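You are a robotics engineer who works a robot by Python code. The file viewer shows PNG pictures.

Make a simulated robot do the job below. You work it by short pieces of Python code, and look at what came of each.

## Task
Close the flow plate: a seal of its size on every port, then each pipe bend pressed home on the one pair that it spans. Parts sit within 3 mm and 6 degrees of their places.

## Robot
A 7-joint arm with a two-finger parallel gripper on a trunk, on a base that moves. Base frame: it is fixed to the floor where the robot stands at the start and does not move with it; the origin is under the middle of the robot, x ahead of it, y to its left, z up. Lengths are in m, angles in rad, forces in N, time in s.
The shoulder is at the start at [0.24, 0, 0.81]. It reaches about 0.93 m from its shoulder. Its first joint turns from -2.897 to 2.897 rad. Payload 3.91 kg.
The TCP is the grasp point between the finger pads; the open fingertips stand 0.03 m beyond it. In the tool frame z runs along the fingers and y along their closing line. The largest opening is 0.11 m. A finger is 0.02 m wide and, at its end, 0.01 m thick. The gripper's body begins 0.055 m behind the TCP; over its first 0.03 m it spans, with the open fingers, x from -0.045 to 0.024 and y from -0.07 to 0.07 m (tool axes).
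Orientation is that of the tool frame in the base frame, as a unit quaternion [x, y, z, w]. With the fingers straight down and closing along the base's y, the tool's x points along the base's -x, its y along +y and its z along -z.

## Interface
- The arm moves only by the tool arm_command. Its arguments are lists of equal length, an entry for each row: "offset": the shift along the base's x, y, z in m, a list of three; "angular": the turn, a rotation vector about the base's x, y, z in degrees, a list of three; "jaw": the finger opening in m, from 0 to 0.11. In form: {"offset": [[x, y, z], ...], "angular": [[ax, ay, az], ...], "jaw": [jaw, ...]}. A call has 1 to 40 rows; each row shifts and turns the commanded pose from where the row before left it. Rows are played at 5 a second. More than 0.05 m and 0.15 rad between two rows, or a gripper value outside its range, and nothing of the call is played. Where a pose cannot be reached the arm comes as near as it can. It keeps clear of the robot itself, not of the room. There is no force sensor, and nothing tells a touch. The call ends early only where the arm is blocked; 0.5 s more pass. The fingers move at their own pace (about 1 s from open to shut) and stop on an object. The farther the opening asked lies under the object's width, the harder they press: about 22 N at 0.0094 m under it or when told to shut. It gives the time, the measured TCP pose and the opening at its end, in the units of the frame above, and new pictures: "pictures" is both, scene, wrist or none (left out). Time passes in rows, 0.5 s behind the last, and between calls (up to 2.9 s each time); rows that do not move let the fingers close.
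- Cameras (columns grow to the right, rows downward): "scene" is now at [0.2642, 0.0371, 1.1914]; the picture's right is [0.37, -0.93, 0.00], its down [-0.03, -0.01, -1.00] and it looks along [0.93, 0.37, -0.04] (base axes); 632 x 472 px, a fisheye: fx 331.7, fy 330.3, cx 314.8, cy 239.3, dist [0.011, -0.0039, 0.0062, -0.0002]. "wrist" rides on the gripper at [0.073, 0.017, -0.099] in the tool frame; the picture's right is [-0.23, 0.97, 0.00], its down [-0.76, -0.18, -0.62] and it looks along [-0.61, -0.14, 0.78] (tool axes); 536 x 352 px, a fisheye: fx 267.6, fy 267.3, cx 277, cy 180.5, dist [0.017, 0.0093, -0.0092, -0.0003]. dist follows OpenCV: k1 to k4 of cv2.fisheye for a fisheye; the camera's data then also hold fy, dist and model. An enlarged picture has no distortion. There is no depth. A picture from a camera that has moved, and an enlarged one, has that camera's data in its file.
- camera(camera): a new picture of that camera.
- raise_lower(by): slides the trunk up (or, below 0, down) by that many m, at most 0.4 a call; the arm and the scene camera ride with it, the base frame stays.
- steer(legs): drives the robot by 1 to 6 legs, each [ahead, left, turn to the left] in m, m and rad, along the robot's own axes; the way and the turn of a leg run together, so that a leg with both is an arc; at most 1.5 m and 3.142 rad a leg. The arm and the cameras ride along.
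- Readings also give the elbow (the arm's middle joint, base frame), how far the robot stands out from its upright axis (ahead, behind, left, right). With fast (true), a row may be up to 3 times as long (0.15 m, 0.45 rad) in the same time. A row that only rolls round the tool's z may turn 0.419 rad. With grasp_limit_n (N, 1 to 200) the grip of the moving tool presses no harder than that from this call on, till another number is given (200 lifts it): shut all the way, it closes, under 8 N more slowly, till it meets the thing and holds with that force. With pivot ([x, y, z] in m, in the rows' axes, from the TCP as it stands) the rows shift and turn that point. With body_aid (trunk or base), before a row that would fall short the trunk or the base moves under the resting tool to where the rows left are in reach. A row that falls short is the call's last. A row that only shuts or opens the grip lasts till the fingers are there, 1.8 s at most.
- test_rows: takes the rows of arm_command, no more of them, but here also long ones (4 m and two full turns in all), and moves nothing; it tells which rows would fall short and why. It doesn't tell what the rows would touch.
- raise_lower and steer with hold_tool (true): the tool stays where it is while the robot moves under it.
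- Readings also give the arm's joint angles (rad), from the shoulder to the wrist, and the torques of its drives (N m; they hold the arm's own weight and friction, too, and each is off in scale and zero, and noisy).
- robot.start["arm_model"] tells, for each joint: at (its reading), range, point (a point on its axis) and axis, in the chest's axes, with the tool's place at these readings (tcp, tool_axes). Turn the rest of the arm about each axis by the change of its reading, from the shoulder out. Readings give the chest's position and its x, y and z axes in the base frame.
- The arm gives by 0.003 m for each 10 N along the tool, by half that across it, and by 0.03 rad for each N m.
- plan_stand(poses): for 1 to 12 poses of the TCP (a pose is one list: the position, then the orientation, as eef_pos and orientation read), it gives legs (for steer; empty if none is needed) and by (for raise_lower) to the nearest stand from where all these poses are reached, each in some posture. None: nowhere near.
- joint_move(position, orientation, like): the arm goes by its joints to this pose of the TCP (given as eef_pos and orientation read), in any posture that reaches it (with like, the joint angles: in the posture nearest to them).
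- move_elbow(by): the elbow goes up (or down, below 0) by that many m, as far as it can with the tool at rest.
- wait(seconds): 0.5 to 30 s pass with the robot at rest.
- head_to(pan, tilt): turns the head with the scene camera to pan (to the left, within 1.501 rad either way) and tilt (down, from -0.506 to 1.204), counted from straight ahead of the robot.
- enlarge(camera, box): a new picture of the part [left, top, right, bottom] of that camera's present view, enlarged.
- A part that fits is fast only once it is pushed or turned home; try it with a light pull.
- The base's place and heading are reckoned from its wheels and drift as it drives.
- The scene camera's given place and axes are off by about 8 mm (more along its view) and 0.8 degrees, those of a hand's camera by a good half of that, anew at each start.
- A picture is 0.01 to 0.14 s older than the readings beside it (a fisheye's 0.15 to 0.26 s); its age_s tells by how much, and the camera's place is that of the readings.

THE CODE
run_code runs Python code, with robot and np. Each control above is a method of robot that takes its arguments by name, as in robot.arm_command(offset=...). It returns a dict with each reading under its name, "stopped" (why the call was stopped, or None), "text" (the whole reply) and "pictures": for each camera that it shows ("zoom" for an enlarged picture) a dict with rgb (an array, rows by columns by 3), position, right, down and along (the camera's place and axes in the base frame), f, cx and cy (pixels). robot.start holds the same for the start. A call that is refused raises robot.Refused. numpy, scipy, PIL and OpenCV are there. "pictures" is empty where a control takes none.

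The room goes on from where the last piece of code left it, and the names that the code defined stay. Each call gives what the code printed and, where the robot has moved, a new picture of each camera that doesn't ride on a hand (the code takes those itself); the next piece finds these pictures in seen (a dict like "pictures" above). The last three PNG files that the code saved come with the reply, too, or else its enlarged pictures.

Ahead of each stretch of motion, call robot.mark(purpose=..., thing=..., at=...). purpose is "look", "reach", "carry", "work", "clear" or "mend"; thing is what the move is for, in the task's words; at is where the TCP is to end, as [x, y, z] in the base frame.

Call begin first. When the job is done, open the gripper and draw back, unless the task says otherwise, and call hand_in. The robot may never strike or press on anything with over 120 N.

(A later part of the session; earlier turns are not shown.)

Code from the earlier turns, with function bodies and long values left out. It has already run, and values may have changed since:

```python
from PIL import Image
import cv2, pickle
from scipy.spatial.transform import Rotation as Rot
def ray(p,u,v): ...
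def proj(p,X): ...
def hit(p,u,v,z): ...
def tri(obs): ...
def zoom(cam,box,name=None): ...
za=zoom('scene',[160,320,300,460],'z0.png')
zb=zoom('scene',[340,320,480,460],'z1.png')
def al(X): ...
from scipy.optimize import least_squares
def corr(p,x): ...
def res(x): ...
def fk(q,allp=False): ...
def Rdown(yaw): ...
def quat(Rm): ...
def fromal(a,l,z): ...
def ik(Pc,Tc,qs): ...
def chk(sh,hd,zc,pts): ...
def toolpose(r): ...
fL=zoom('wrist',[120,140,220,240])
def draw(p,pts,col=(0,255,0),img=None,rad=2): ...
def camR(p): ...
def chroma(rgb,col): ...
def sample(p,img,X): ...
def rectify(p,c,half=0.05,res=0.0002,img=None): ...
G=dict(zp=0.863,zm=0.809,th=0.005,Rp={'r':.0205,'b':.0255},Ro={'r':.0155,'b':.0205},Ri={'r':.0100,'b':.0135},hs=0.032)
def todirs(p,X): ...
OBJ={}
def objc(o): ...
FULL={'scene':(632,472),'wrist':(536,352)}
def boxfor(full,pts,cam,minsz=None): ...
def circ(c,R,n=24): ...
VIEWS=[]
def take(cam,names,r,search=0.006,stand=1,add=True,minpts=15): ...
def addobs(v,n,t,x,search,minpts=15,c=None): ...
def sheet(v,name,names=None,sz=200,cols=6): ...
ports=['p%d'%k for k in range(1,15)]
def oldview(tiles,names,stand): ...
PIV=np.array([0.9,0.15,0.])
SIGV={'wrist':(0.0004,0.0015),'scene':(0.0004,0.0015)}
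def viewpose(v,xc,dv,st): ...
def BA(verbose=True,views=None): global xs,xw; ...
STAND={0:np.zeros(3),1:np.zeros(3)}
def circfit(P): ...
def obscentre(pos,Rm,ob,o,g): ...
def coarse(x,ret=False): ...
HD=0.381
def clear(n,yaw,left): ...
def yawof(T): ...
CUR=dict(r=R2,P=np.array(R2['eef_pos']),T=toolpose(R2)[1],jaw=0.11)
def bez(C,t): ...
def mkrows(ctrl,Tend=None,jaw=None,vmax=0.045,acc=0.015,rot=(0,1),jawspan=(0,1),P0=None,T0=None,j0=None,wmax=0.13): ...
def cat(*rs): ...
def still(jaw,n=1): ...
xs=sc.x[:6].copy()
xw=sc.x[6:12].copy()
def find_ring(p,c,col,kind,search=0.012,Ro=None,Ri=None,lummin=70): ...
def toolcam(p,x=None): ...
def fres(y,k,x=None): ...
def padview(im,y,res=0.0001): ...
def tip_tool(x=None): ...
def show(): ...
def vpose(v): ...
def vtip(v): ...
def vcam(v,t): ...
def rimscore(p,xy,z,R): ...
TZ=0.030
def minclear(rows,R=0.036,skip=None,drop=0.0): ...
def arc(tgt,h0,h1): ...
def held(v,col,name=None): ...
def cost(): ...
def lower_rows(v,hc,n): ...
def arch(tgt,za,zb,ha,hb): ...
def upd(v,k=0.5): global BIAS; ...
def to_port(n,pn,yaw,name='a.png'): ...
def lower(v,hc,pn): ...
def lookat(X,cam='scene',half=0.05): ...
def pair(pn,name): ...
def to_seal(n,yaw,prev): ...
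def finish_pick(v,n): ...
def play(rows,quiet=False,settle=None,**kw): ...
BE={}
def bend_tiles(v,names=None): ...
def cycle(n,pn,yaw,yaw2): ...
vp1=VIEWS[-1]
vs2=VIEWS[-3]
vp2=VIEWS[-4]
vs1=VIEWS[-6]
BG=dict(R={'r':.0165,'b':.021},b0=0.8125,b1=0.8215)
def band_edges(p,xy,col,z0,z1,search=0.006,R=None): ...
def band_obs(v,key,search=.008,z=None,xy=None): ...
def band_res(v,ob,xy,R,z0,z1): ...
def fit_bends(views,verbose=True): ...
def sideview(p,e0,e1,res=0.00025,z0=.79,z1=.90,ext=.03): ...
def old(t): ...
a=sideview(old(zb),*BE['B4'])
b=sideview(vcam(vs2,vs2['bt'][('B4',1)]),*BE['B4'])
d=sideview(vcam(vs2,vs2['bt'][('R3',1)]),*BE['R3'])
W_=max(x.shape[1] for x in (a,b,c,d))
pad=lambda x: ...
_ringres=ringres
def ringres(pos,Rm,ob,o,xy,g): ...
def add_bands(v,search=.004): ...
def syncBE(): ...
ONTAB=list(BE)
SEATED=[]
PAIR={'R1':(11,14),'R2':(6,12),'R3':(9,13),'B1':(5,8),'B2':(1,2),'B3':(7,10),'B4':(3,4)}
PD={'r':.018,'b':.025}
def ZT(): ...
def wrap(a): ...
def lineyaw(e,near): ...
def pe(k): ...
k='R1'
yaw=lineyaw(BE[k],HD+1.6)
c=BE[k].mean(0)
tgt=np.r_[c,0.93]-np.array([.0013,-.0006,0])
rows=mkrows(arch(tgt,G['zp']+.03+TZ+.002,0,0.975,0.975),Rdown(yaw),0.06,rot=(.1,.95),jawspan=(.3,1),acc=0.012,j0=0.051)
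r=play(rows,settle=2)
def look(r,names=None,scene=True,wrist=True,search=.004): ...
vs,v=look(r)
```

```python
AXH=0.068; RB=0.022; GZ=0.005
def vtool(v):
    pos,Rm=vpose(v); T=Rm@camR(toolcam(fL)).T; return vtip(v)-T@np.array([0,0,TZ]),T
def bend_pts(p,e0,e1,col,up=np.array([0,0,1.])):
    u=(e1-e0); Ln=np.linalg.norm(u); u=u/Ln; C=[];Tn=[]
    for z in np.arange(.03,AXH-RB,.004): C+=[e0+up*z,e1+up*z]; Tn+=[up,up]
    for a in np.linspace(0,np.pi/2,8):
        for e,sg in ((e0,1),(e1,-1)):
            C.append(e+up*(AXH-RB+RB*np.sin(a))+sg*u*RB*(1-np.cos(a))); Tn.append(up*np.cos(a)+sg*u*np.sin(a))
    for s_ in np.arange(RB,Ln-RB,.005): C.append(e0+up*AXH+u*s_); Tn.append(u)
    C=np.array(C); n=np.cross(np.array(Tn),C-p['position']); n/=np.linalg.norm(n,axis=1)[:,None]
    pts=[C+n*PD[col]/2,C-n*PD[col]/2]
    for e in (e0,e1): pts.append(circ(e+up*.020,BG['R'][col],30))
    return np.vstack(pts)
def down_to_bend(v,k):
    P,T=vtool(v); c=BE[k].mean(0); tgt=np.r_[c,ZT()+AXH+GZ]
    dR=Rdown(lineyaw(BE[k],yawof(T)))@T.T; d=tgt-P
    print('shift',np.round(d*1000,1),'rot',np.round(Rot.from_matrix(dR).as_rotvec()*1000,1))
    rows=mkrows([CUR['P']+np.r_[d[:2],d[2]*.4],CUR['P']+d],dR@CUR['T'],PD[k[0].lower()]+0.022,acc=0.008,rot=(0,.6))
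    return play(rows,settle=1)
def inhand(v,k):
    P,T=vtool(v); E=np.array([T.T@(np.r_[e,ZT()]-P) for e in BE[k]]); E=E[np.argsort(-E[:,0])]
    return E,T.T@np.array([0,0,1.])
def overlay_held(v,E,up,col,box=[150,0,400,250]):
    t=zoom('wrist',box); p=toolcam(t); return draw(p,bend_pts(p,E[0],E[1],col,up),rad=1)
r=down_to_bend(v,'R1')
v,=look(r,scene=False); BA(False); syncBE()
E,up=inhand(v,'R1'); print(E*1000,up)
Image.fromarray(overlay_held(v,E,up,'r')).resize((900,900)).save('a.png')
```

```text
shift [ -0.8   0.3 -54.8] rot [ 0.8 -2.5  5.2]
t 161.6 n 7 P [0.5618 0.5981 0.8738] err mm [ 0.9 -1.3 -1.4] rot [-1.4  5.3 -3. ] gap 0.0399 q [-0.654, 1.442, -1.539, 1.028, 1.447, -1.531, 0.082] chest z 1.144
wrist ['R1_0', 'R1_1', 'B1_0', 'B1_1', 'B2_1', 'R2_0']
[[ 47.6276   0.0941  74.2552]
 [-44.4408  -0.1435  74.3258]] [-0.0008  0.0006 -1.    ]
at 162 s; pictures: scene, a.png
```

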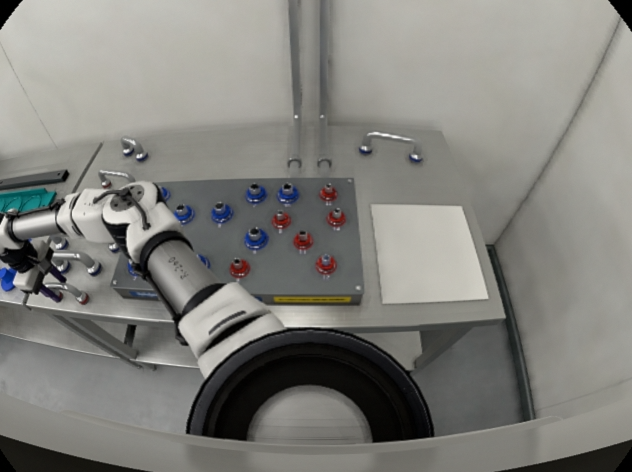

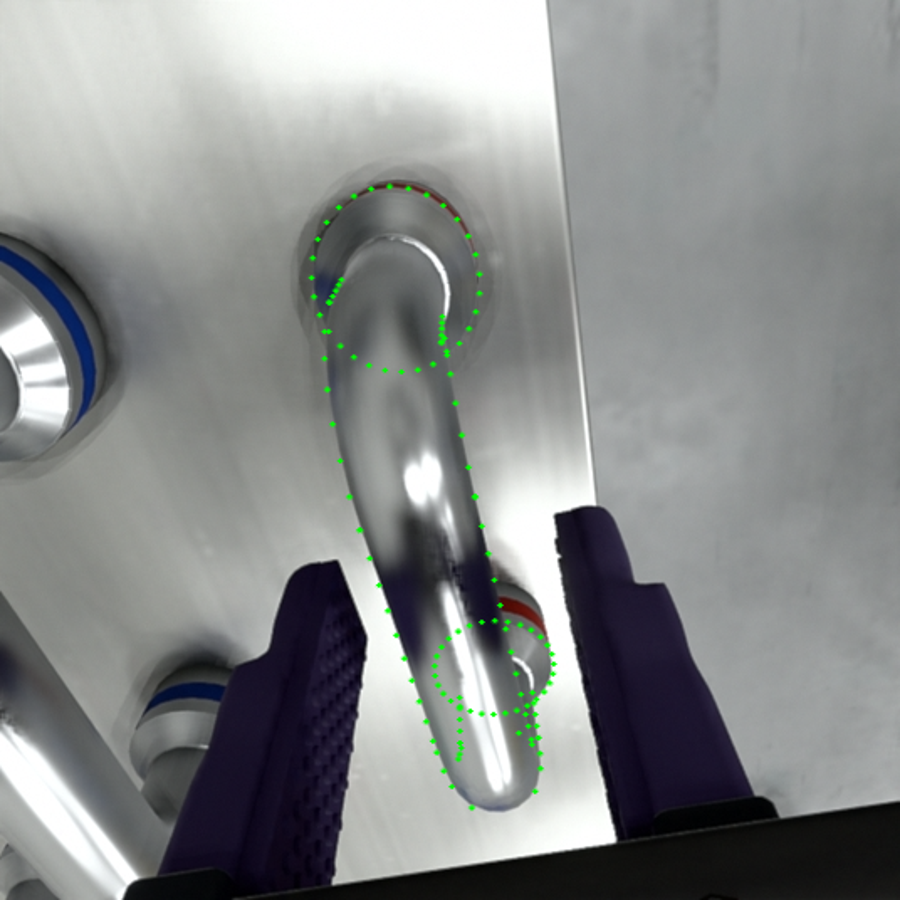

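```python
def segd(P,a,b):
    ab=b-a; t=np.clip((P-a)@ab/(ab@ab),0,1); return np.linalg.norm(P-(a+t[:,None]*ab),axis=1)
def poses_of(rows,sub=6):
    P=CUR['P'].copy(); T=CUR['T'].copy(); out=[]
    for o,a in zip(rows['offset'],rows['angular']):
        for _ in range(sub):
            P=P+np.array(o)/sub; T=Rot.from_rotvec(np.radians(a)/sub).as_matrix()@T; out.append((P,T))
    return out
def ZS(): return G['zp']+0.006+0.008
def pathclear(rows,pts,skip=()):
    ps=poses_of(rows); res={}
    for q,rad in pts:
        X=np.array([P+T@q for P,T in ps])
        def put(n,dh,top): res[n]=min(res.get(n,1),float(np.maximum(dh-rad,X[:,2]-top).min()))
        for n in ports:
            if n not in skip: put(n,np.linalg.norm(X[:,:2]-OBJ[n]['xy'],axis=1)-.0125,G['zp']+.03)
        for k in ONTAB:
            if k not in skip: put(k,segd(X[:,:2],*BE[k])-.0125,ZT()+AXH+.0125); put(k,np.minimum(*[np.linalg.norm(X[:,:2]-e,axis=1) for e in BE[k]])-.021,ZT()+.028)
        for k in SEATED:
            if k not in skip: put('s'+k,segd(X[:,:2],*pe(k))-.0125,ZS()+AXH+.0125)
        p2=OBJ['p2']['xy']; u=OBJ['p1']['xy']-p2; u/=np.linalg.norm(u); u=Rot.from_rotvec([0,0,-0.0].copy()).as_matrix()[:2,:2]@u; w=np.array([-u[1],u[0]])
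        aa=(X[:,:2]-p2)@u; ll=(X[:,:2]-p2)@w
        put('plate',np.maximum.reduce([-.06-aa,aa-.26,-.49-ll,ll-.065]),G['zp'])
    return sorted([(round(v*1000,1),n) for n,v in res.items()])[:3]
def heldpts(E): return [(e,.021) for e in E]+[(E[0]*(1-t)+E[1]*t-np.array([0,0,AXH-.0125]),.0125) for t in (.25,.5,.75)]+[(np.array([0,0,.03]),.03)]
def fingerpts(j): return [(np.array([0,s*(j/2+.007),.03]),.013) for s in (-1,1)]
def place_pose(k,E,near,h):
    e=pe(k); yaw=lineyaw(e,near); d=E[0]-E[1]
    T=Rdown(yaw)@Rot.from_rotvec([0,0,-np.arctan2(d[1],d[0])]).as_matrix()
    return np.r_[e.mean(0),G['zp']+.03+h]-T@E.mean(0),T
HELD=dict(k='R1',E=E,up=up)
Pt,Tt=place_pose('R1',E,HD+2.276,0.011); Pt=Pt-np.array([.0014,-.0004,-.0012])
rows=mkrows(arch(Pt,0.945,0,1.05,1.035),Tt,rot=(.15,.9),acc=0.012,j0=0.0)
print(len(rows['jaw']),pathclear(rows,heldpts(E),skip=['R1']),robot.test_rows(**rows)['text'])
robot.mark(purpose='reach',thing='short red pipe bend',at=[float(x) for x in CUR['P']])
r=play(still(0.0)); ONTAB.remove('R1')
robot.mark(purpose='carry',thing='short red pipe bend to ports 11 and 14',at=[float(Pt[0]),float(Pt[1]),0.949])
r=play(rows,settle=2); print(r['joint torques'])
vs,v=look(r); BA(False)
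Image.fromarray(overlay_held(v,E,up,'r')).resize((900,900)).save('a.png')
sz=lookat(np.r_[pe('R1').mean(0),.9],half=.07); Image.fromarray(sz['rgb']).save('b.png')
```

```text
21 [(12.2, 'p11'), (12.2, 'p14'), (31.8, 'p9')] every row is in reach
t 162.5 n 1 P [0.5617 0.5981 0.8737] err mm [ 0.8 -1.3 -1.5] rot [ 0.9  1.4 -4.7] gap 0.0174 q [-0.654, 1.443, -1.541, 1.03, 1.443, -1.531, 0.086] chest z 1.144
t 167.2 n 23 P [0.9418 0.0893 0.9767] err mm [ 0.2  0.4 -0.9] rot [-0.   0.  -3.1] gap 0.0174 q [1.061, 1.508, -1.447, 2.093, 1.58, -1.709, -1.248] chest z 1.1488
[-0.13, 16.19, 14.03, 1.34, -0.14, 0.07, 0.09]
scene ['p1', 'p2', 'p3', 'p4', 'p5', 'p6', 'p7', 'p8', 'p9', 'p10', 'p11', 'p12', 'p14', 'B1_0', 'B1_1', 'B2_0', 'B2_1', 'R2_0', 'R2_1', 'R3_0', 'R3_1', 'B3_0', 'B3_1', 'B4_0']
wrist ['p3', 'p5', 'p7', 'p9', 'p10', 'p12', 'p13', 'p14', 'R3_1', 'B3_0', 'B3_1']
at 167 s; pictures: scene, a.png, b.png
```

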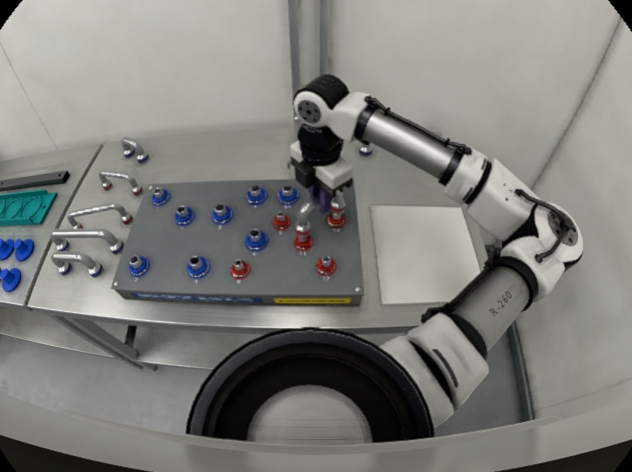

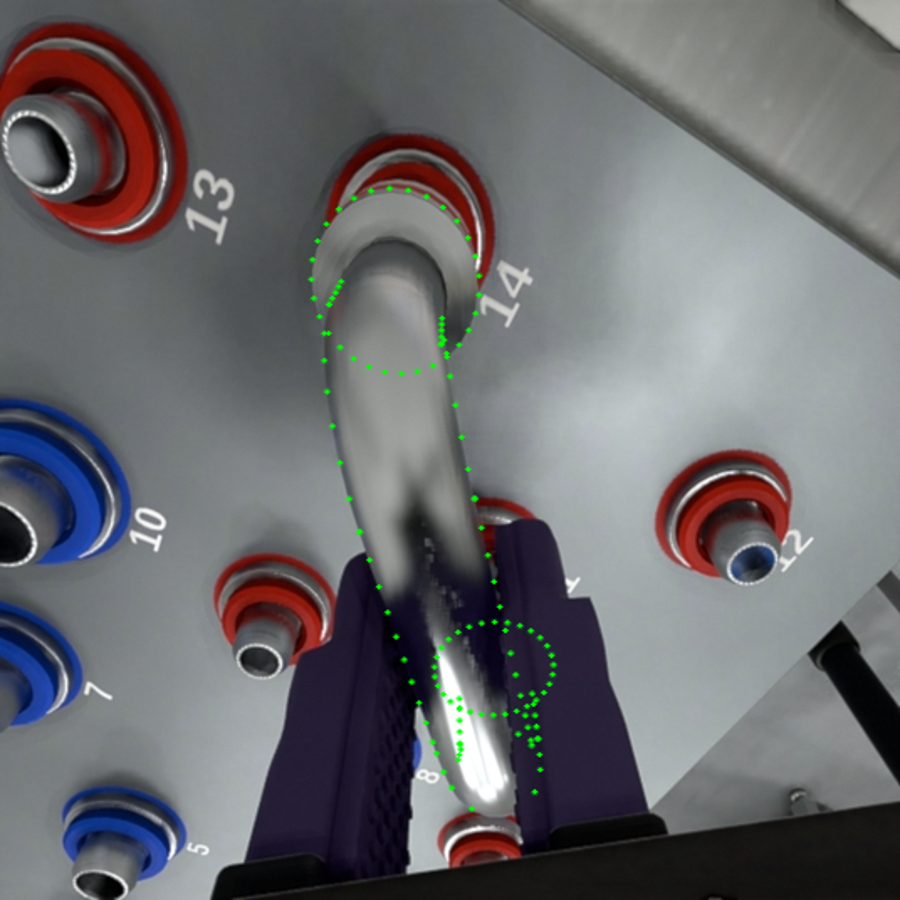

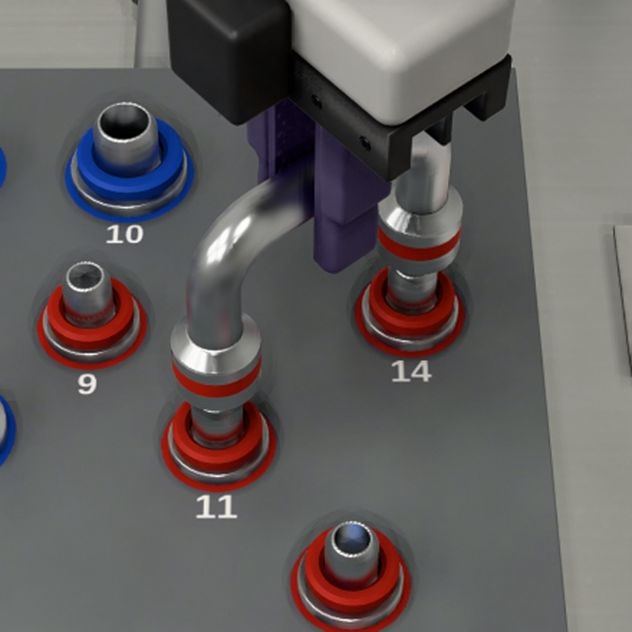

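```python
def sockets_scene(vs,X,col,search=.005,free=False):
    out=[]; full=vcam(vs,vs['full']); d0=G['zm']+BG['d0']-ZT(); d1=G['zm']+BG['d1']-ZT()
    for x in X:
        t=zoom('scene',boxfor(full,circ(x,.03),'scene')); p=vcam(vs,t)
        f=band_edges(p,x[:2],col,x[2]+d0,x[2]+d1,search)
        if f is None: out.append(np.full(3,np.nan)); continue
        ob=[todirs(p,q) if len(q) else np.zeros((0,3)) for q in f[1:]]
        if free:
            vd=(x-p['position'])[:2]; vd/=np.linalg.norm(vd); w=np.array([-vd[1],vd[0]])
            s_=least_squares(lambda y:band_res(vs,ob,x[:2]+w*y[0],BG['R'][col],y[1]+d0,y[1]+d1),[0,x[2]],loss='cauchy',x_scale=.001)
            out.append(np.r_[x[:2]+w*s_.x[0],s_.x[1]])
        else:
            s_=least_squares(lambda y:band_res(vs,ob,y,BG['R'][col],x[2]+d0,x[2]+d1),f[0],loss='cauchy',x_scale=.001)
            out.append(np.r_[s_.x,x[2]])
    return np.array(out)
def hover_report(vs,v):
    k=HELD['k']; P,T=vtool(v); X=P+HELD['E']@T.T; e=pe(k)
    if np.linalg.norm(e[0]-X[0,:2])>np.linalg.norm(e[1]-X[0,:2]): e=e[::-1]
    Y=sockets_scene(vs,X,k[0].lower())
    print('wrist: port - socket',np.round((e-X[:,:2])*1000,1).tolist(),'over top',np.round((X[:,2]-G['zp']-.03)*1000,1))
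    print('scene: port - socket',np.round((e-Y[:,:2])*1000,1).tolist(),' dv',np.round(v['dv']*1000,1))
    return P,T,X,Y,e
P,T,X,Y,e=hover_report(vs,v)
```

```text
wrist: port - socket [[-0.6, 0.3], [-0.9, 0.3]] over top [10.3 10.4]
scene: port - socket [[-2.0, 0.0], [-2.0, 0.0]]  dv [ 0.6 -0.8 -0.1  1.2  1.5  1.2]
at 167 s; pictures: 704_zoom.png, 705_zoom.png
```

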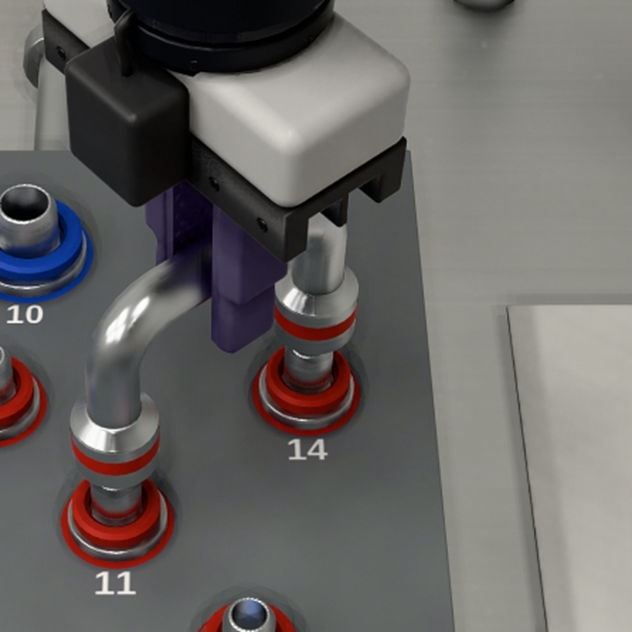

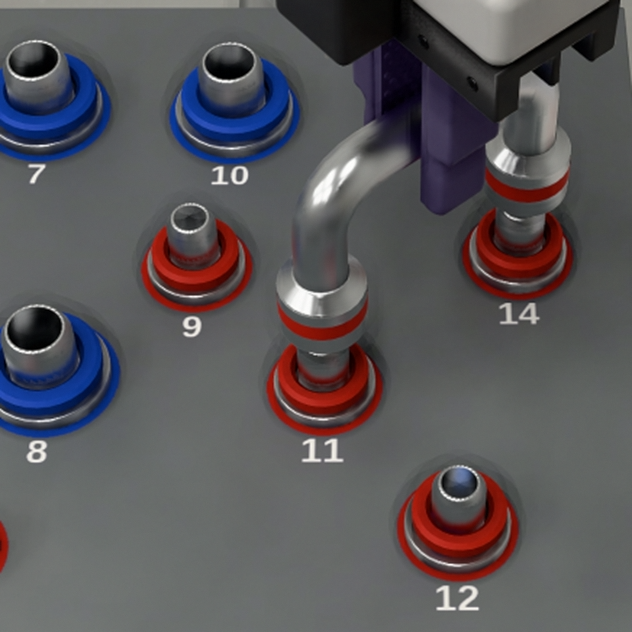

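```python
def jac(q):
    P0,T0=fk(q); J=np.zeros((6,7))
    for i in range(7):
        qq=np.array(q,float); qq[i]+=1e-5; P1,T1=fk(qq); J[:3,i]=(P1-P0)/1e-5; J[3:,i]=Rot.from_matrix(T1@T0.T).as_rotvec()/1e-5
    return J
def fz(r,r0):
    J=jac(r['joint angles']); dt=np.array(r['joint torques'])-np.array(r0['joint torques'])
    return np.round(-np.linalg.lstsq(J[:3].T,dt,rcond=None)[0],1)
def set_on(P,T,X,Y,e,extra=0.0):
    Z=X.copy(); ok=~np.isnan(Y[:,0])
    if ok.any(): Z[:,:2]+=0.4*(Y-X)[ok,:2].mean(0)
    a=Z[0,:2]-Z[1,:2]; b=e[0]-e[1]; dyaw=wrap(np.arctan2(b[1],b[0])-np.arctan2(a[1],a[0]))
    upw=T@HELD['up']; tilt=np.cross(upw,[0,0,1.]); dR=Rot.from_rotvec(tilt+[0,0,dyaw]).as_matrix()
    m=P+dR@(Z.mean(0)-P); dxy=e.mean(0)-m[:2]; dz=ZS()-m[2]-extra
    print('shift',np.round(dxy*1000,1),'dz',round(dz*1000,1),'rot',np.round((tilt+[0,0,dyaw])*1000,1))
    assert np.linalg.norm(dxy)<0.006
    def path(P0):
        t=np.linspace(0,1,300); w=np.clip(t*abs(dz)/0.008,0,1); w=w*(2-w)
        return P0+np.c_[w[:,None]*dxy,t*dz]
    return play(mkrows(path,dR@CUR['T'],acc=0.004,vmax=0.006,rot=(0,.25)),settle=1)
def state(name=None,label=''):
    r=CUR['r']; k=HELD['k']; col=k[0].lower()
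    vs=take('scene',ports,r,search=.003,stand=max(STAND),minpts=18,add=False); v=take('wrist',ports,r,search=.003,stand=max(STAND),minpts=18,add=False)
    for w in (vs,v): localize(w)
    P,T=vtool(v); X=P+HELD['E']@T.T; e=pe(k)
    if np.linalg.norm(e[0]-X[0,:2])>np.linalg.norm(e[1]-X[0,:2]): e=e[::-1]
    Y=sockets_scene(vs,np.c_[e,X[:,2]],col,free=True)
    print(label,'hand says socket z-ZS',np.round((X[:,2]-ZS())*1000,1),'xy',np.round((X[:,:2]-e)*1000,1).tolist(),'| scene z-ZS',np.round((Y[:,2]-ZS())*1000,1),'lat',np.round(np.linalg.norm(Y[:,:2]-e,axis=1)*1000,1),'| F',fz(r,HELD['r0']),'lag',round((r['eef_pos'][2]-CUR['P'][2])*1000,1))
    full=vcam(vs,vs['full']); sz=zoom('scene',boxfor(full,np.vstack([circ(np.r_[x,z],.03) for x in e for z in (.86,.95)]),'scene'))
    im=np.hstack([cv2.resize(overlay_held(v,HELD['E'],HELD['up'],col),(632,632)),sz['rgb']])
    if name: Image.fromarray(im).save(name)
    return im
def localize(v):
    if not v['obs']: v['dv']=np.zeros(6); return
    sg=SIGV[v['cam']]; xc=xs if v['cam']=='scene' else xw
    def fr(y):
        pos,Rm=viewpose(v,xc,y,STAND[v['stand']]); e=np.concatenate([ringres(pos,Rm,ob,OBJ[n],OBJ[n]['xy'],G) for n,ob in v['obs'].items()])
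        return np.r_[np.sign(e)*np.sqrt(.36*np.log1p((e/.6)**2)),y[:3]/sg[0],y[3:]/sg[1]]
    v['dv']=least_squares(fr,np.zeros(6),x_scale=.001).x
HELD['r0']=CUR['r']
r=set_on(P,T,X,Y,e)
state('a.png','set on');
```

```text
shift [-1.3  0.3] dz -26.3 rot [-1.9 -0.6  1.9]
t 168.7 n 7 P [0.942  0.0879 0.952 ] err mm [ 1.6 -1.3  0.7] rot [ 5.8 -0.4 -6.9] gap 0.0174 q [1.066, 1.473, -1.494, 2.1, 1.525, -1.684, -1.248] chest z 1.1489
set on hand says socket z-ZS [1.6 1.7] xy [[-0.7, -0.1], [-0.3, -0.1]] | scene z-ZS [2.6 2.8] lat [0.1 0.2] | F [ 1.2 -0.5  1.7] lag 0.7
at 169 s; pictures: scene, a.png
```

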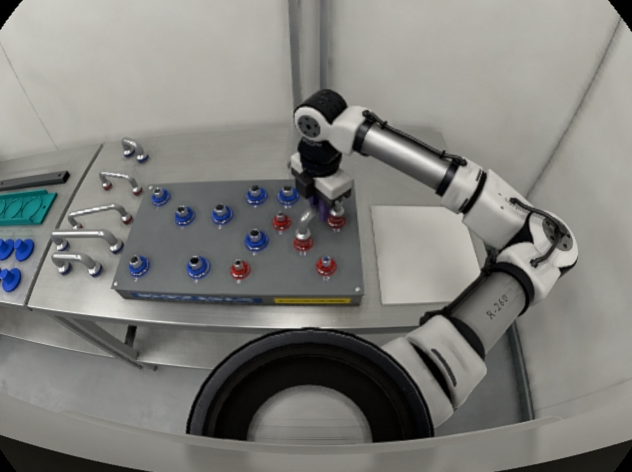

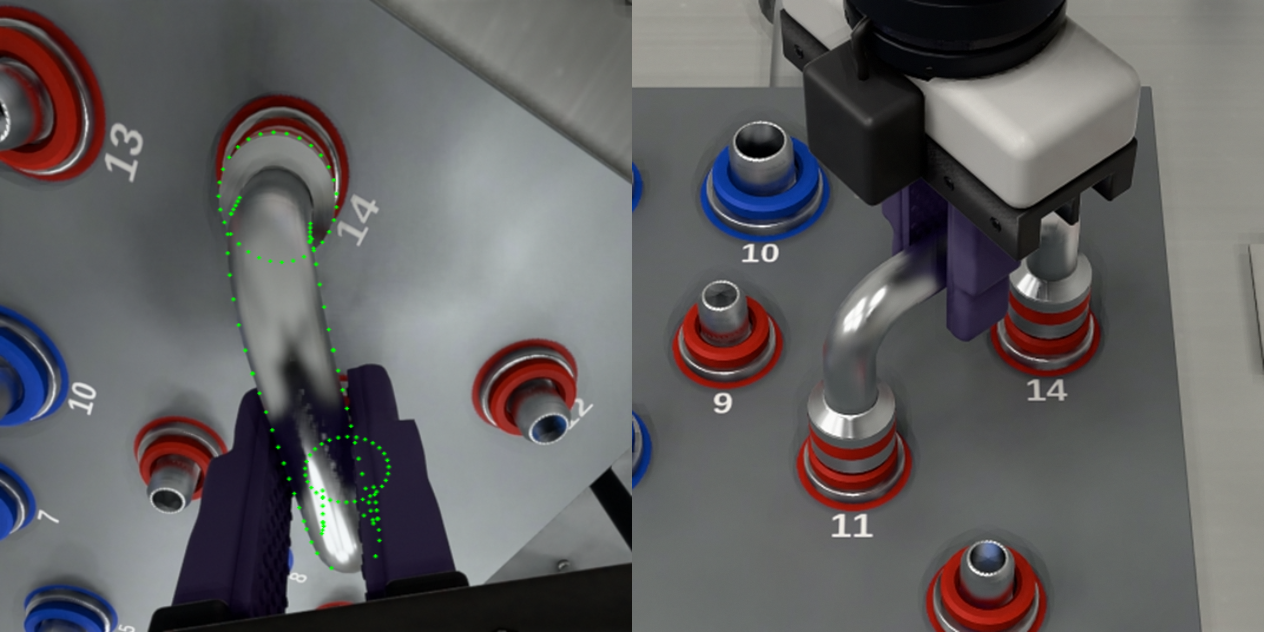

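```python
def dzrows(steps): return dict(offset=[[0,0,float(s)] for s in steps],angular=[[0,0,0]]*len(steps),jaw=[CUR['jaw']]*len(steps))
robot.mark(purpose='work',thing='press short red pipe bend home',at=[float(CUR['P'][0]),float(CUR['P'][1]),0.949])
r=play(dzrows([-.003,-.003,-.003,-.003]),settle=1); print(r['joint torques'])
state('a.png','pressed');
```

```text
t 170.0 n 5 P [0.9422 0.0887 0.9475] err mm [ 1.8 -0.5  8.2] rot [10.6 -5.7 -5. ] gap 0.0175 q [1.068, 1.463, -1.504, 2.101, 1.506, -1.676, -1.25] chest z 1.1495
[-0.46, 12.73, 3.95, 1.37, 0.38, -0.62, 0.01]
pressed hand says socket z-ZS [-2.  -2.3] xy [[-0.3, 0.2], [0.2, 0.4]] | scene z-ZS [1.9 2.3] lat [0.1 0. ] | F [ 3.5  1.2 23.4] lag 8.2
at 170 s; pictures: scene, a.png
```

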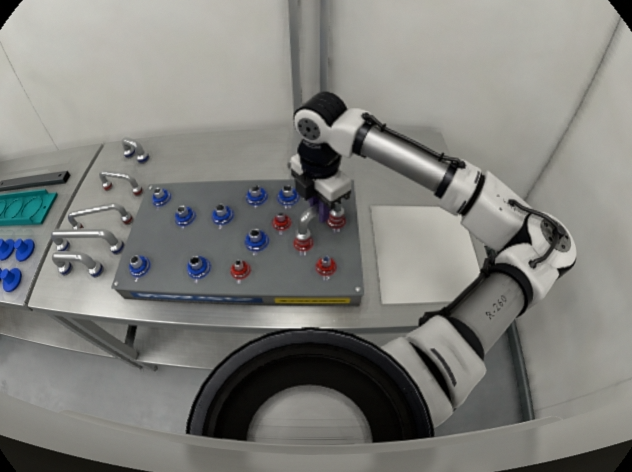

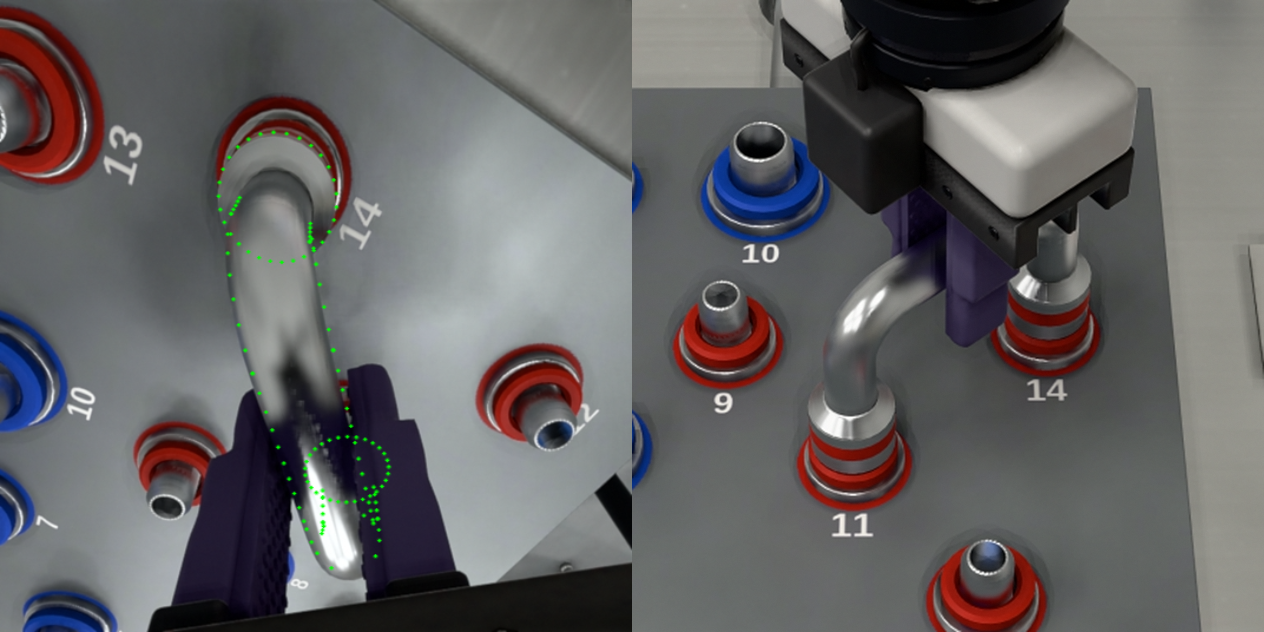

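```python
vs=take('scene',ports,CUR['r'],search=.003,add=False); localize(vs)
def closeup(vs,n,zs,R,s_=170,zc=.018):
    full=vcam(vs,vs['full']); xy=OBJ[n]['xy']; t=zoom('scene',boxfor(full,circ(np.r_[xy,G['zp']+zc],.02),'scene')); p=vcam(vs,t)
    c=proj(p,np.r_[xy,G['zp']+zc]); k=600/s_; q=dict(p)
    q['rgb']=cv2.warpAffine(p['rgb'],np.array([[k,0,300-c[0]*k],[0,k,300-c[1]*k]]),(600,600),flags=cv2.INTER_CUBIC)
    q['f']=p['f']*k; q['cx']=p['cx']*k+300-c[0]*k; q['cy']=p['cy']*k+300-c[1]*k
    vd=p['position'][:2]-xy; vd/=np.linalg.norm(vd); im=q['rgb'].copy()
    for z in zs:
        uv=proj(q,np.r_[xy+vd*R,G['zp']+z]); cv2.line(im,(int(uv[0])-6,int(round(uv[1]))),(int(uv[0])+6,int(round(uv[1]))),(0,255,0),1); cv2.putText(im,'%d'%round(z*1000),(int(uv[0])+9,int(uv[1])+4),0,.35,(0,255,0),1)
    return im
Image.fromarray(np.hstack([closeup(vs,n,np.arange(.004,.04,.004),.0155) for n in('p11','p12')])).save('a.png')
```

```text
at 170 s; pictures: a.png
```

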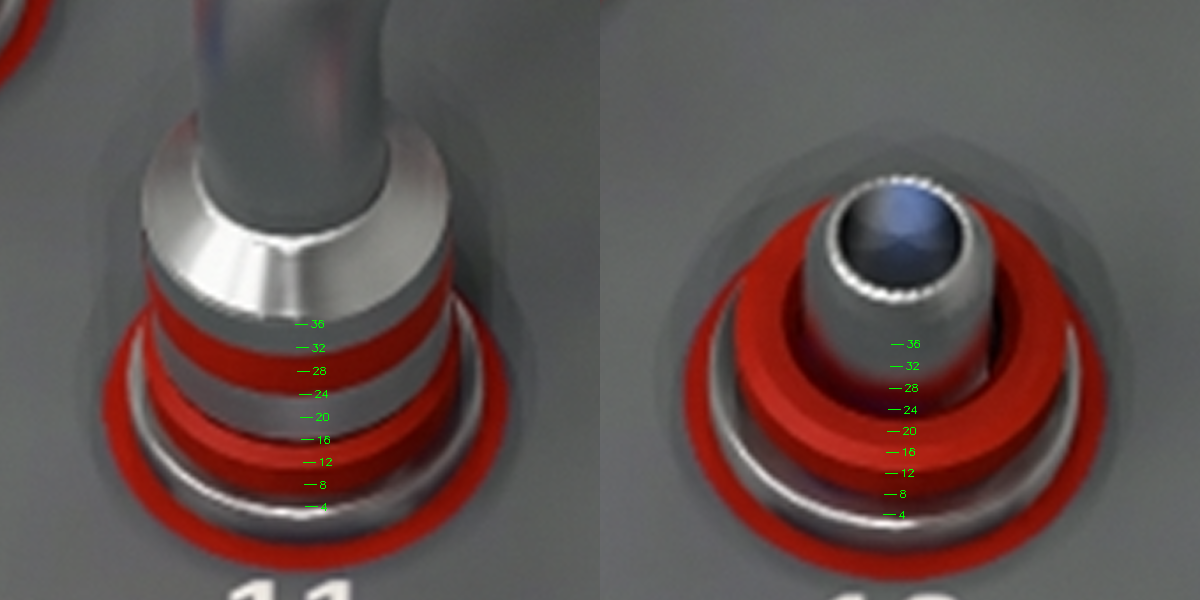

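```python
robot.mark(purpose='work',thing='light pull on short red pipe bend',at=[float(CUR['P'][0]),float(CUR['P'][1]),0.951])
r=play(dzrows([.004,.004,.0035]),settle=1); print(r['joint torques'])
state('a.png','pulled');
```

```text
t 170.9 n 4 P [0.9422 0.0887 0.9475] err mm [ 1.8 -0.5 -3.3] rot [ 3.3 -1.8 -6.9] gap 0.0173 q [1.066, 1.464, -1.501, 2.101, 1.513, -1.682, -1.246] chest z 1.1482
[-0.65, 18.0, 16.99, 2.3, 0.65, -0.56, 0.06]
pulled hand says socket z-ZS [-3.4 -3.5] xy [[-0.4, 0.4], [0.0, 0.5]] | scene z-ZS [1.8 2.3] lat [0.1 0.1] | F [ 3.2 -0.5 -9.9] lag -3.3
at 171 s; pictures: scene, a.png
```

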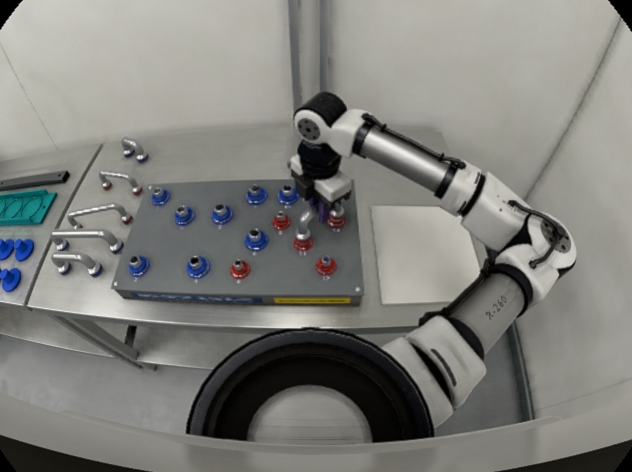

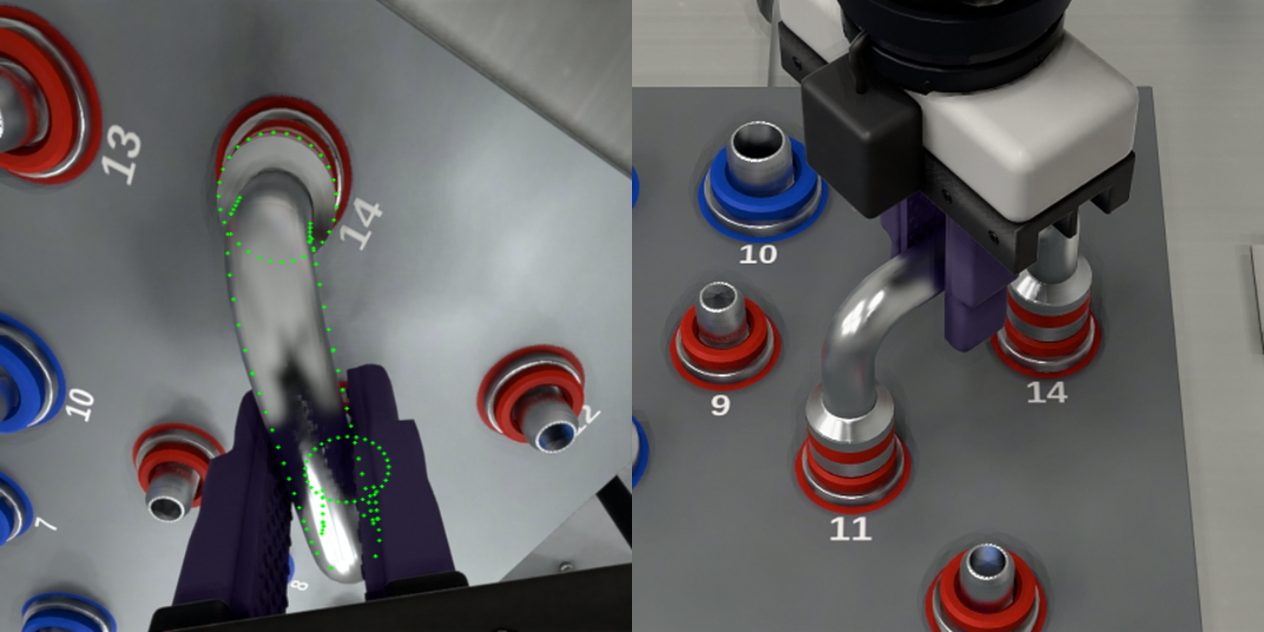

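```python
SEATED.append('R1'); HELD={}
fw=np.array([np.cos(HD),np.sin(HD),0.]); DRV=0.105
k='B4'; yaw=lineyaw(BE[k],HD+1.38); c=BE[k].mean(0)
tgt=np.r_[c,0.94]-DRV*fw
rows=mkrows(arch(tgt,0.992,0,1.04,1.02),Rdown(yaw),0.06,rot=(.15,.95),jawspan=(.3,1),acc=0.012,j0=0.036)
print(yaw-HD,len(rows['jaw']),pathclear(rows,fingerpts(.036)),robot.test_rows(**rows)['text'])
robot.mark(purpose='clear',thing='short red pipe bend',at=[float(x) for x in CUR['P']])
play(still(0.036),quiet=True)
robot.mark(purpose='reach',thing='far right blue pipe bend',at=[float(c[0]),float(c[1]),0.835])
r=play(rows,settle=0); r0=r
r=robot.steer(legs=[[DRV,0,0]]); print(r['text'])
```

```text
1.3796322082126578 15 [(-1.2, 'sR1'), (30.5, 'p11'), (30.5, 'p14')] every row is in reach
t 175.0 n 15 P [ 1.2264 -0.0243  0.9385] err mm [ 0.2  0.4 -1.5] rot [ 2.5  3.1 -5.7] gap 0.0604 q [0.778, 1.552, -1.541, 0.895, 1.539, -1.583, -1.258] chest z 1.1469
time: 176.5
eef_pos: [1.3235, 0.0136, 0.9383]
orientation: [0.77, -0.638, -0.002, 0.0]
finger_gap: 0.0604
joint angles: [0.78, 1.552, -1.541, 0.899, 1.539, -1.583, -1.257]
joint torques: [-0.55, 24.48, 10.7, 0.94, -0.07, -0.05, 0.02]
elbow: [0.9882, -0.1275, 1.1421]
trunk travel left (down, up): [-0.662, 0.02]
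robot x, y, heading: [0.4234, -0.1095, 0.378]
stands out: [0.942, 0.34, 0.34, 0.34]
chest position: [0.5529, -0.0579, 1.1466]
chest axes: [[0.9276, 0.3736, -0.0007], [-0.3736, 0.9276, 0.0], [0.0007, 0.0002, 1.0]]
head pan, tilt: [0.0, 0.949]
at 176 s; pictures: scene
```

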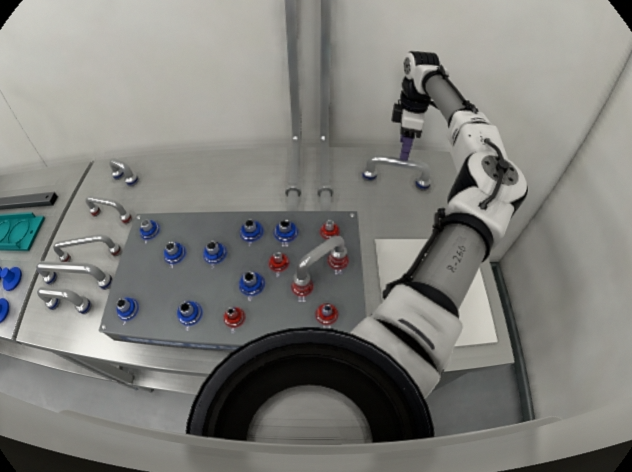

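```python
def tomap(P,T=None):
    st=STAND[max(STAND)]; Rs=Rot.from_rotvec([0,0,st[2]]).as_matrix(); Q=PIV+Rs@(np.array(P)-PIV)+np.r_[st[:2],0]
    return Q if T is None else (Q,Rs@T)
def frommap(Q):
    st=STAND[max(STAND)]; Rs=Rot.from_rotvec([0,0,st[2]]).as_matrix(); return [float(x) for x in PIV+Rs.T@(np.array(Q,float)-PIV-np.r_[st[:2],0])]
def torobot(rows):
    Rs=Rot.from_rotvec([0,0,STAND[max(STAND)][2]]).as_matrix()
    return dict(offset=(np.array(rows['offset'],float)@Rs).tolist(),angular=(np.array(rows['angular'],float)@Rs).tolist(),jaw=rows['jaw'])
def play(rows,quiet=False,settle=0,**kw):
    if settle: rows=cat(rows,still(rows['jaw'][-1],settle))
    r=robot.arm_command(**torobot(rows),**kw)
    CUR['P']=CUR['P']+np.sum(rows['offset'],0)
    for a in rows['angular']: CUR['T']=Rot.from_rotvec(np.radians(a)).as_matrix()@CUR['T']
    CUR['jaw']=rows['jaw'][-1]; CUR['r']=r; P,T=tomap(*toolpose(r))
    if r['stopped']: print('STOPPED',r['stopped'],r['text'])
    if not quiet: print('t',r['time'],'n',len(rows['jaw']),'P',P,'err mm',np.round((P-CUR['P'])*1000,1),'rot',np.round(Rot.from_matrix(T@CUR['T'].T).as_rotvec()*1000,1),'gap',r['finger_gap'],'q',r['joint angles'])
    return r
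def take(cam,names,r,search=0.006,stand=None,add=True,minpts=15):
    full=robot.camera(camera=cam)['pictures'][cam]; W,H=FULL[cam]
    v=dict(cam=cam,pos=np.array(full['position']),R=camR(full),stand=max(STAND),obs={},tiles={},full=full,r={k:r[k] for k in r if k not in('pictures','text')})
    fc=vcam(v,full)
    for n in names:
        o=OBJ[n]; c=objc(o); uv=proj(fc,c)
        if not(8<uv[0]<W-8 and 8<uv[1]<H-8) or (c-fc['position'])@fc['along']<0.03: continue
        t=zoom(cam,boxfor(fc,circ(c,0.03+search),cam)); v['tiles'][n]=t; tc=vcam(v,t)
        try: f=find_ring(tc,c,o['col'],o['kind'],search)
        except ValueError: f=None
        if f is None or len(f[1])<minpts: continue
        v['obs'][n]=(todirs(tc,f[1]),np.zeros((0,3)))
    if add: VIEWS.append(v)
    return v
def relocate(r):
    s_=max(STAND); STAND[s_+1]=STAND[s_].copy()
    free=[p for p in ports if not any(int(p[1:]) in PAIR[k] for k in SEATED)]
    v=take('scene',free,r,search=.008,add=False,minpts=18); print(list(v['obs']))
    def fr(y):
        pos,Rm=viewpose(v,xs,np.zeros(6),y); return np.concatenate([obscentre(pos,Rm,ob,OBJ[n],G)-OBJ[n]['xy'] for n,ob in v['obs'].items()])
    f=least_squares(fr,STAND[s_],loss='cauchy',f_scale=.001); print(f.x,np.round(f.fun*1000,1)); STAND[s_+1]=f.x
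r=robot.wait(seconds=0.5); CUR['r']=r
relocate(r)
vs,v=look(r); BA(); syncBE()
P,T=tomap(*toolpose(r)); CUR['P']=P+[0,0,.001]; CUR['T']=T; print(P,vtool(v)[0],BE['B4'].mean(0))
Image.fromarray(v['full']['rgb']).resize((1072,704)).save('a.png'); sheet(v,'b.png',sz=240,cols=5); sheet(vs,'c.png',sz=150,cols=8)
```

```text
['p1', 'p2', 'p3', 'p4', 'p5', 'p6', 'p7', 'p8', 'p9', 'p10', 'p12', 'p13']
[-0.0002  0.0001 -0.0008] [-0.  -0.1 -0.1  0.1 -0.   0.1 -0.1  0.1 -0.1 -0.2 -0.   0.1  0.  -0.  -0.   0.1  0.1  0.1  0.1 -0.1 -0.1 -0.2  0.3  0.1]
scene ['p1', 'p2', 'p3', 'p4', 'p5', 'p6', 'p7', 'p8', 'p9', 'p10', 'p11', 'p12', 'p13', 'p14', 'B1_0', 'B1_1', 'B2_0', 'B2_1', 'R2_0', 'R2_1', 'R3_0', 'R3_1', 'B3_0', 'B3_1', 'B4_0', 'B4_1']
wrist ['p5', 'p10', 'p13', 'B4_0']
it 3 rms [0.4 0.4 0.6 0.6 0.3 0.4 0.5 0.5 0.4 0.4 0.5 0.4 0.4 0.4 0.4 0.4 0.5 0.4 0.5 0.3 0.4 0.3 0.6 0.5 0.4 0.4 0.4 0.3 0.3 0.5 0.4 0.5 0.2 0.5 0.2 0.3 0.3 0.2 0.3
 0.3 0.3 0.3 0.3 0.3 0.4 0.3 0.4]
xs [  3.8806  10.0759   1.385  -11.8939  -7.8773  -4.2202] 
  sd [0.5372 0.9253 1.2061 0.6511 0.7799 0.7545]
xw [-0.1916 -3.0983  0.4187  2.9923  6.1004  2.2605] 
  sd [0.2583 0.8884 1.0851 0.5232 0.6277 0.6591]
G [861.2067 803.1559   7.9253  20.5712  25.6534  15.8436  20.8522   9.9538  13.4135] sd [1.3941 1.3975 0.0389]
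stands {0: array([ 0.0012, -0.0072, -0.0098]), 1: array([-0.,  0.,  0.]), 2: array([ 0.0004,  0.0002, -0.0005])}
wrist [-0.4  0.4 -0.5 -0.2  0.5  0.1]
wrist [0.9 0.8 0.7 0.7 0.2 0.2]
scene [ 0.   0.1 -0.  -0.3  0.2 -0.2]
wrist [ 0.4 -0.8 -0.   1.2  1.5  1.2]
scene [-0.2  0.1 -0.1 -0.1  0.4 -0.2]
wrist [ 0.4 -0.3 -0.6  0.1  0.   1.1]
[1.3238 0.0138 0.9393] [1.3245 0.0144 0.9384] [1.3233 0.0146]
at 177 s; pictures: scene, a.png, b.png, c.png
```

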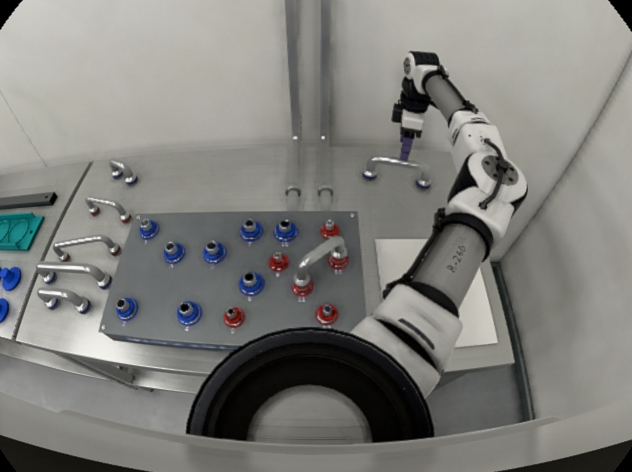

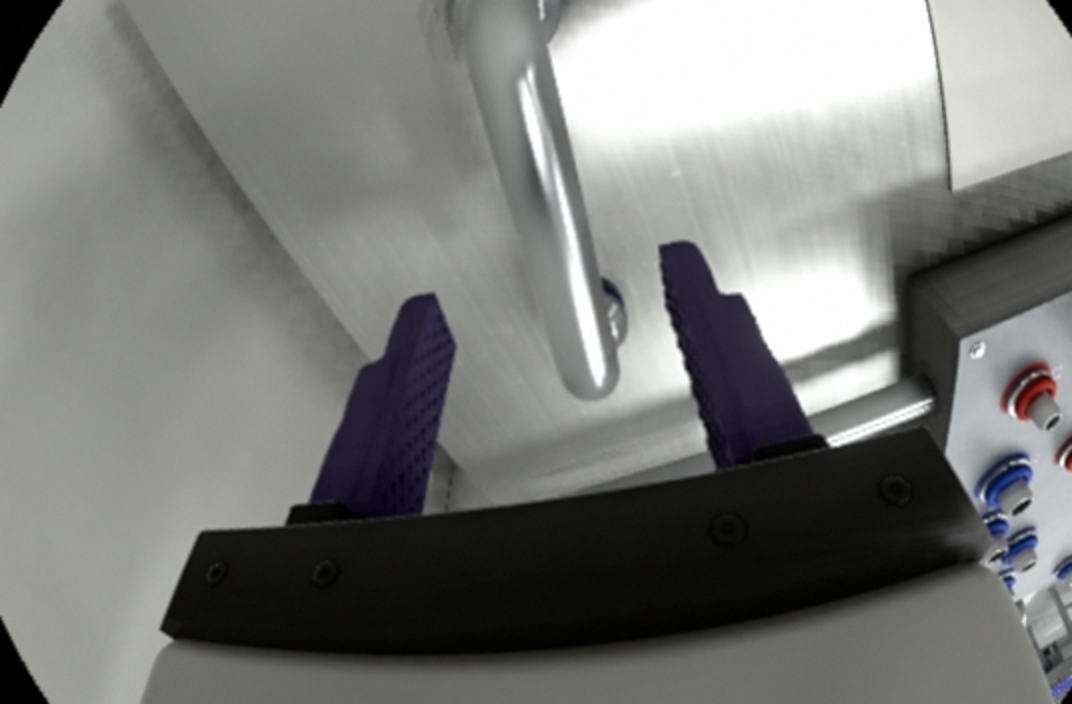

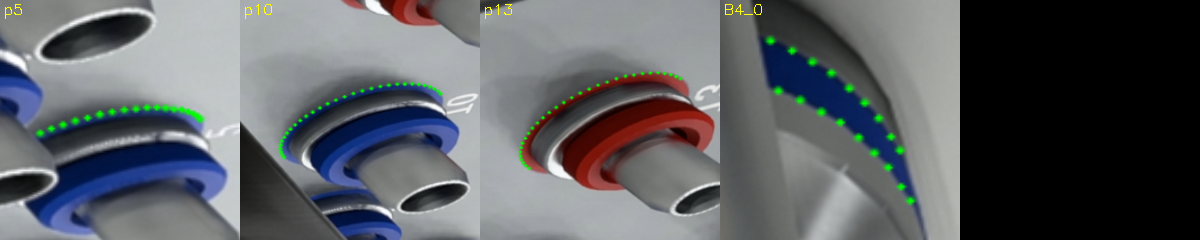

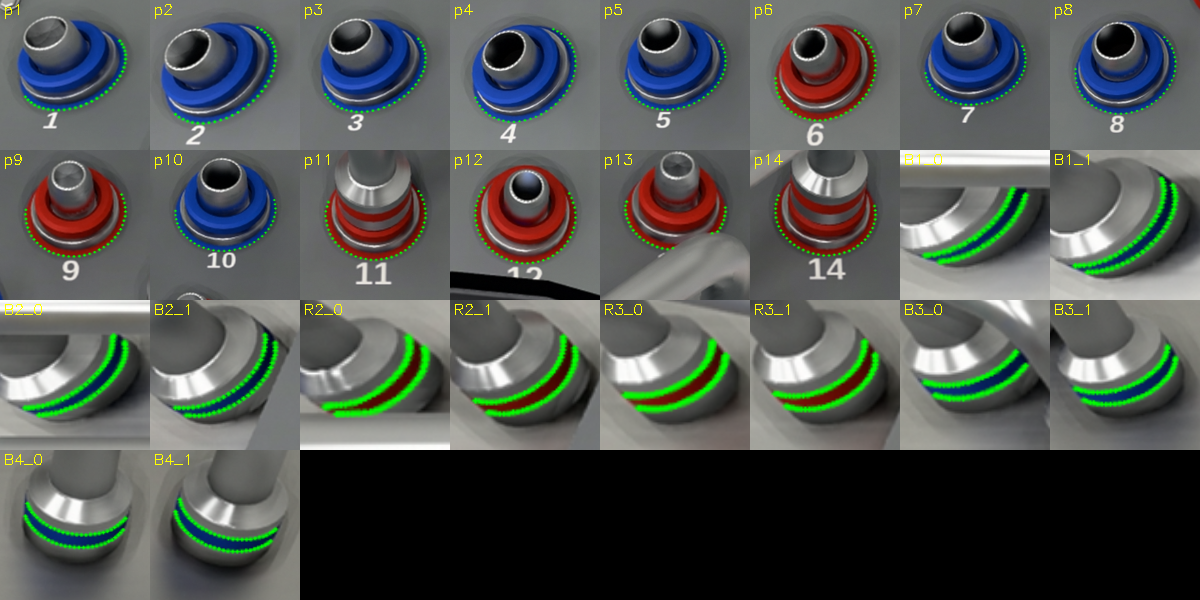

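```python
GZ=-0.0335
def down_to_bend(v,k,gz):
    P,T=vtool(v); c=BE[k].mean(0); tgt=np.r_[c,ZT()+AXH+gz]
    dR=Rdown(lineyaw(BE[k],yawof(T)))@T.T; d=tgt-P
    print('shift',np.round(d*1000,1),'rot',np.round(Rot.from_matrix(dR).as_rotvec()*1000,1))
    rows=mkrows([CUR['P']+np.r_[d[:2],d[2]*.3],CUR['P']+np.r_[d[:2],d[2]*.6],CUR['P']+d],dR@CUR['T'],PD[k[0].lower()]+0.022,acc=0.008,rot=(0,.6))
    t=robot.test_rows(**torobot(rows))['text']; assert 'every row' in t,t
    return play(rows,settle=1)
r=down_to_bend(v,'B4',GZ)
vs,v=look(r); BA(False); syncBE()
E,up=inhand(v,'B4'); print(E*1000,up)
Image.fromarray(overlay_held(v,E,up,'b',[110,0,460,350])).resize((900,900)).save('a.png')
Image.fromarray(v['full']['rgb']).resize((1072,704)).save('b.png')
Image.fromarray(lookat(np.r_[BE['B4'].mean(0),.85],half=.1)['rgb']).save('c.png')
```

```text
shift [  -1.3    0.2 -103.3] rot [-1.6 -2.1  1.3]
t 178.8 n 9 P [1.322  0.0142 0.836 ] err mm [-0.5  0.2 -1. ] rot [ 1.6  2.1 -1.3] gap 0.0473 q [0.754, 1.407, -1.592, 0.836, 1.464, -1.447, -1.286]
scene ['p1', 'p2', 'p3', 'p4', 'p5', 'p6', 'p7', 'p8', 'p9', 'p10', 'p11', 'p12', 'p13', 'p14', 'B1_0', 'B1_1', 'B2_0', 'B2_1', 'R2_0', 'R2_1', 'R3_0', 'R3_1', 'B3_0', 'B3_1', 'B4_0', 'B4_1']
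wrist ['B1_1', 'B4_0']
[[ 76.617   -0.4148  35.3938]
 [-73.5671   0.0131  35.5232]] [-0.0009  0.001  -1.    ]
at 179 s; pictures: scene, a.png, b.png, c.png
```

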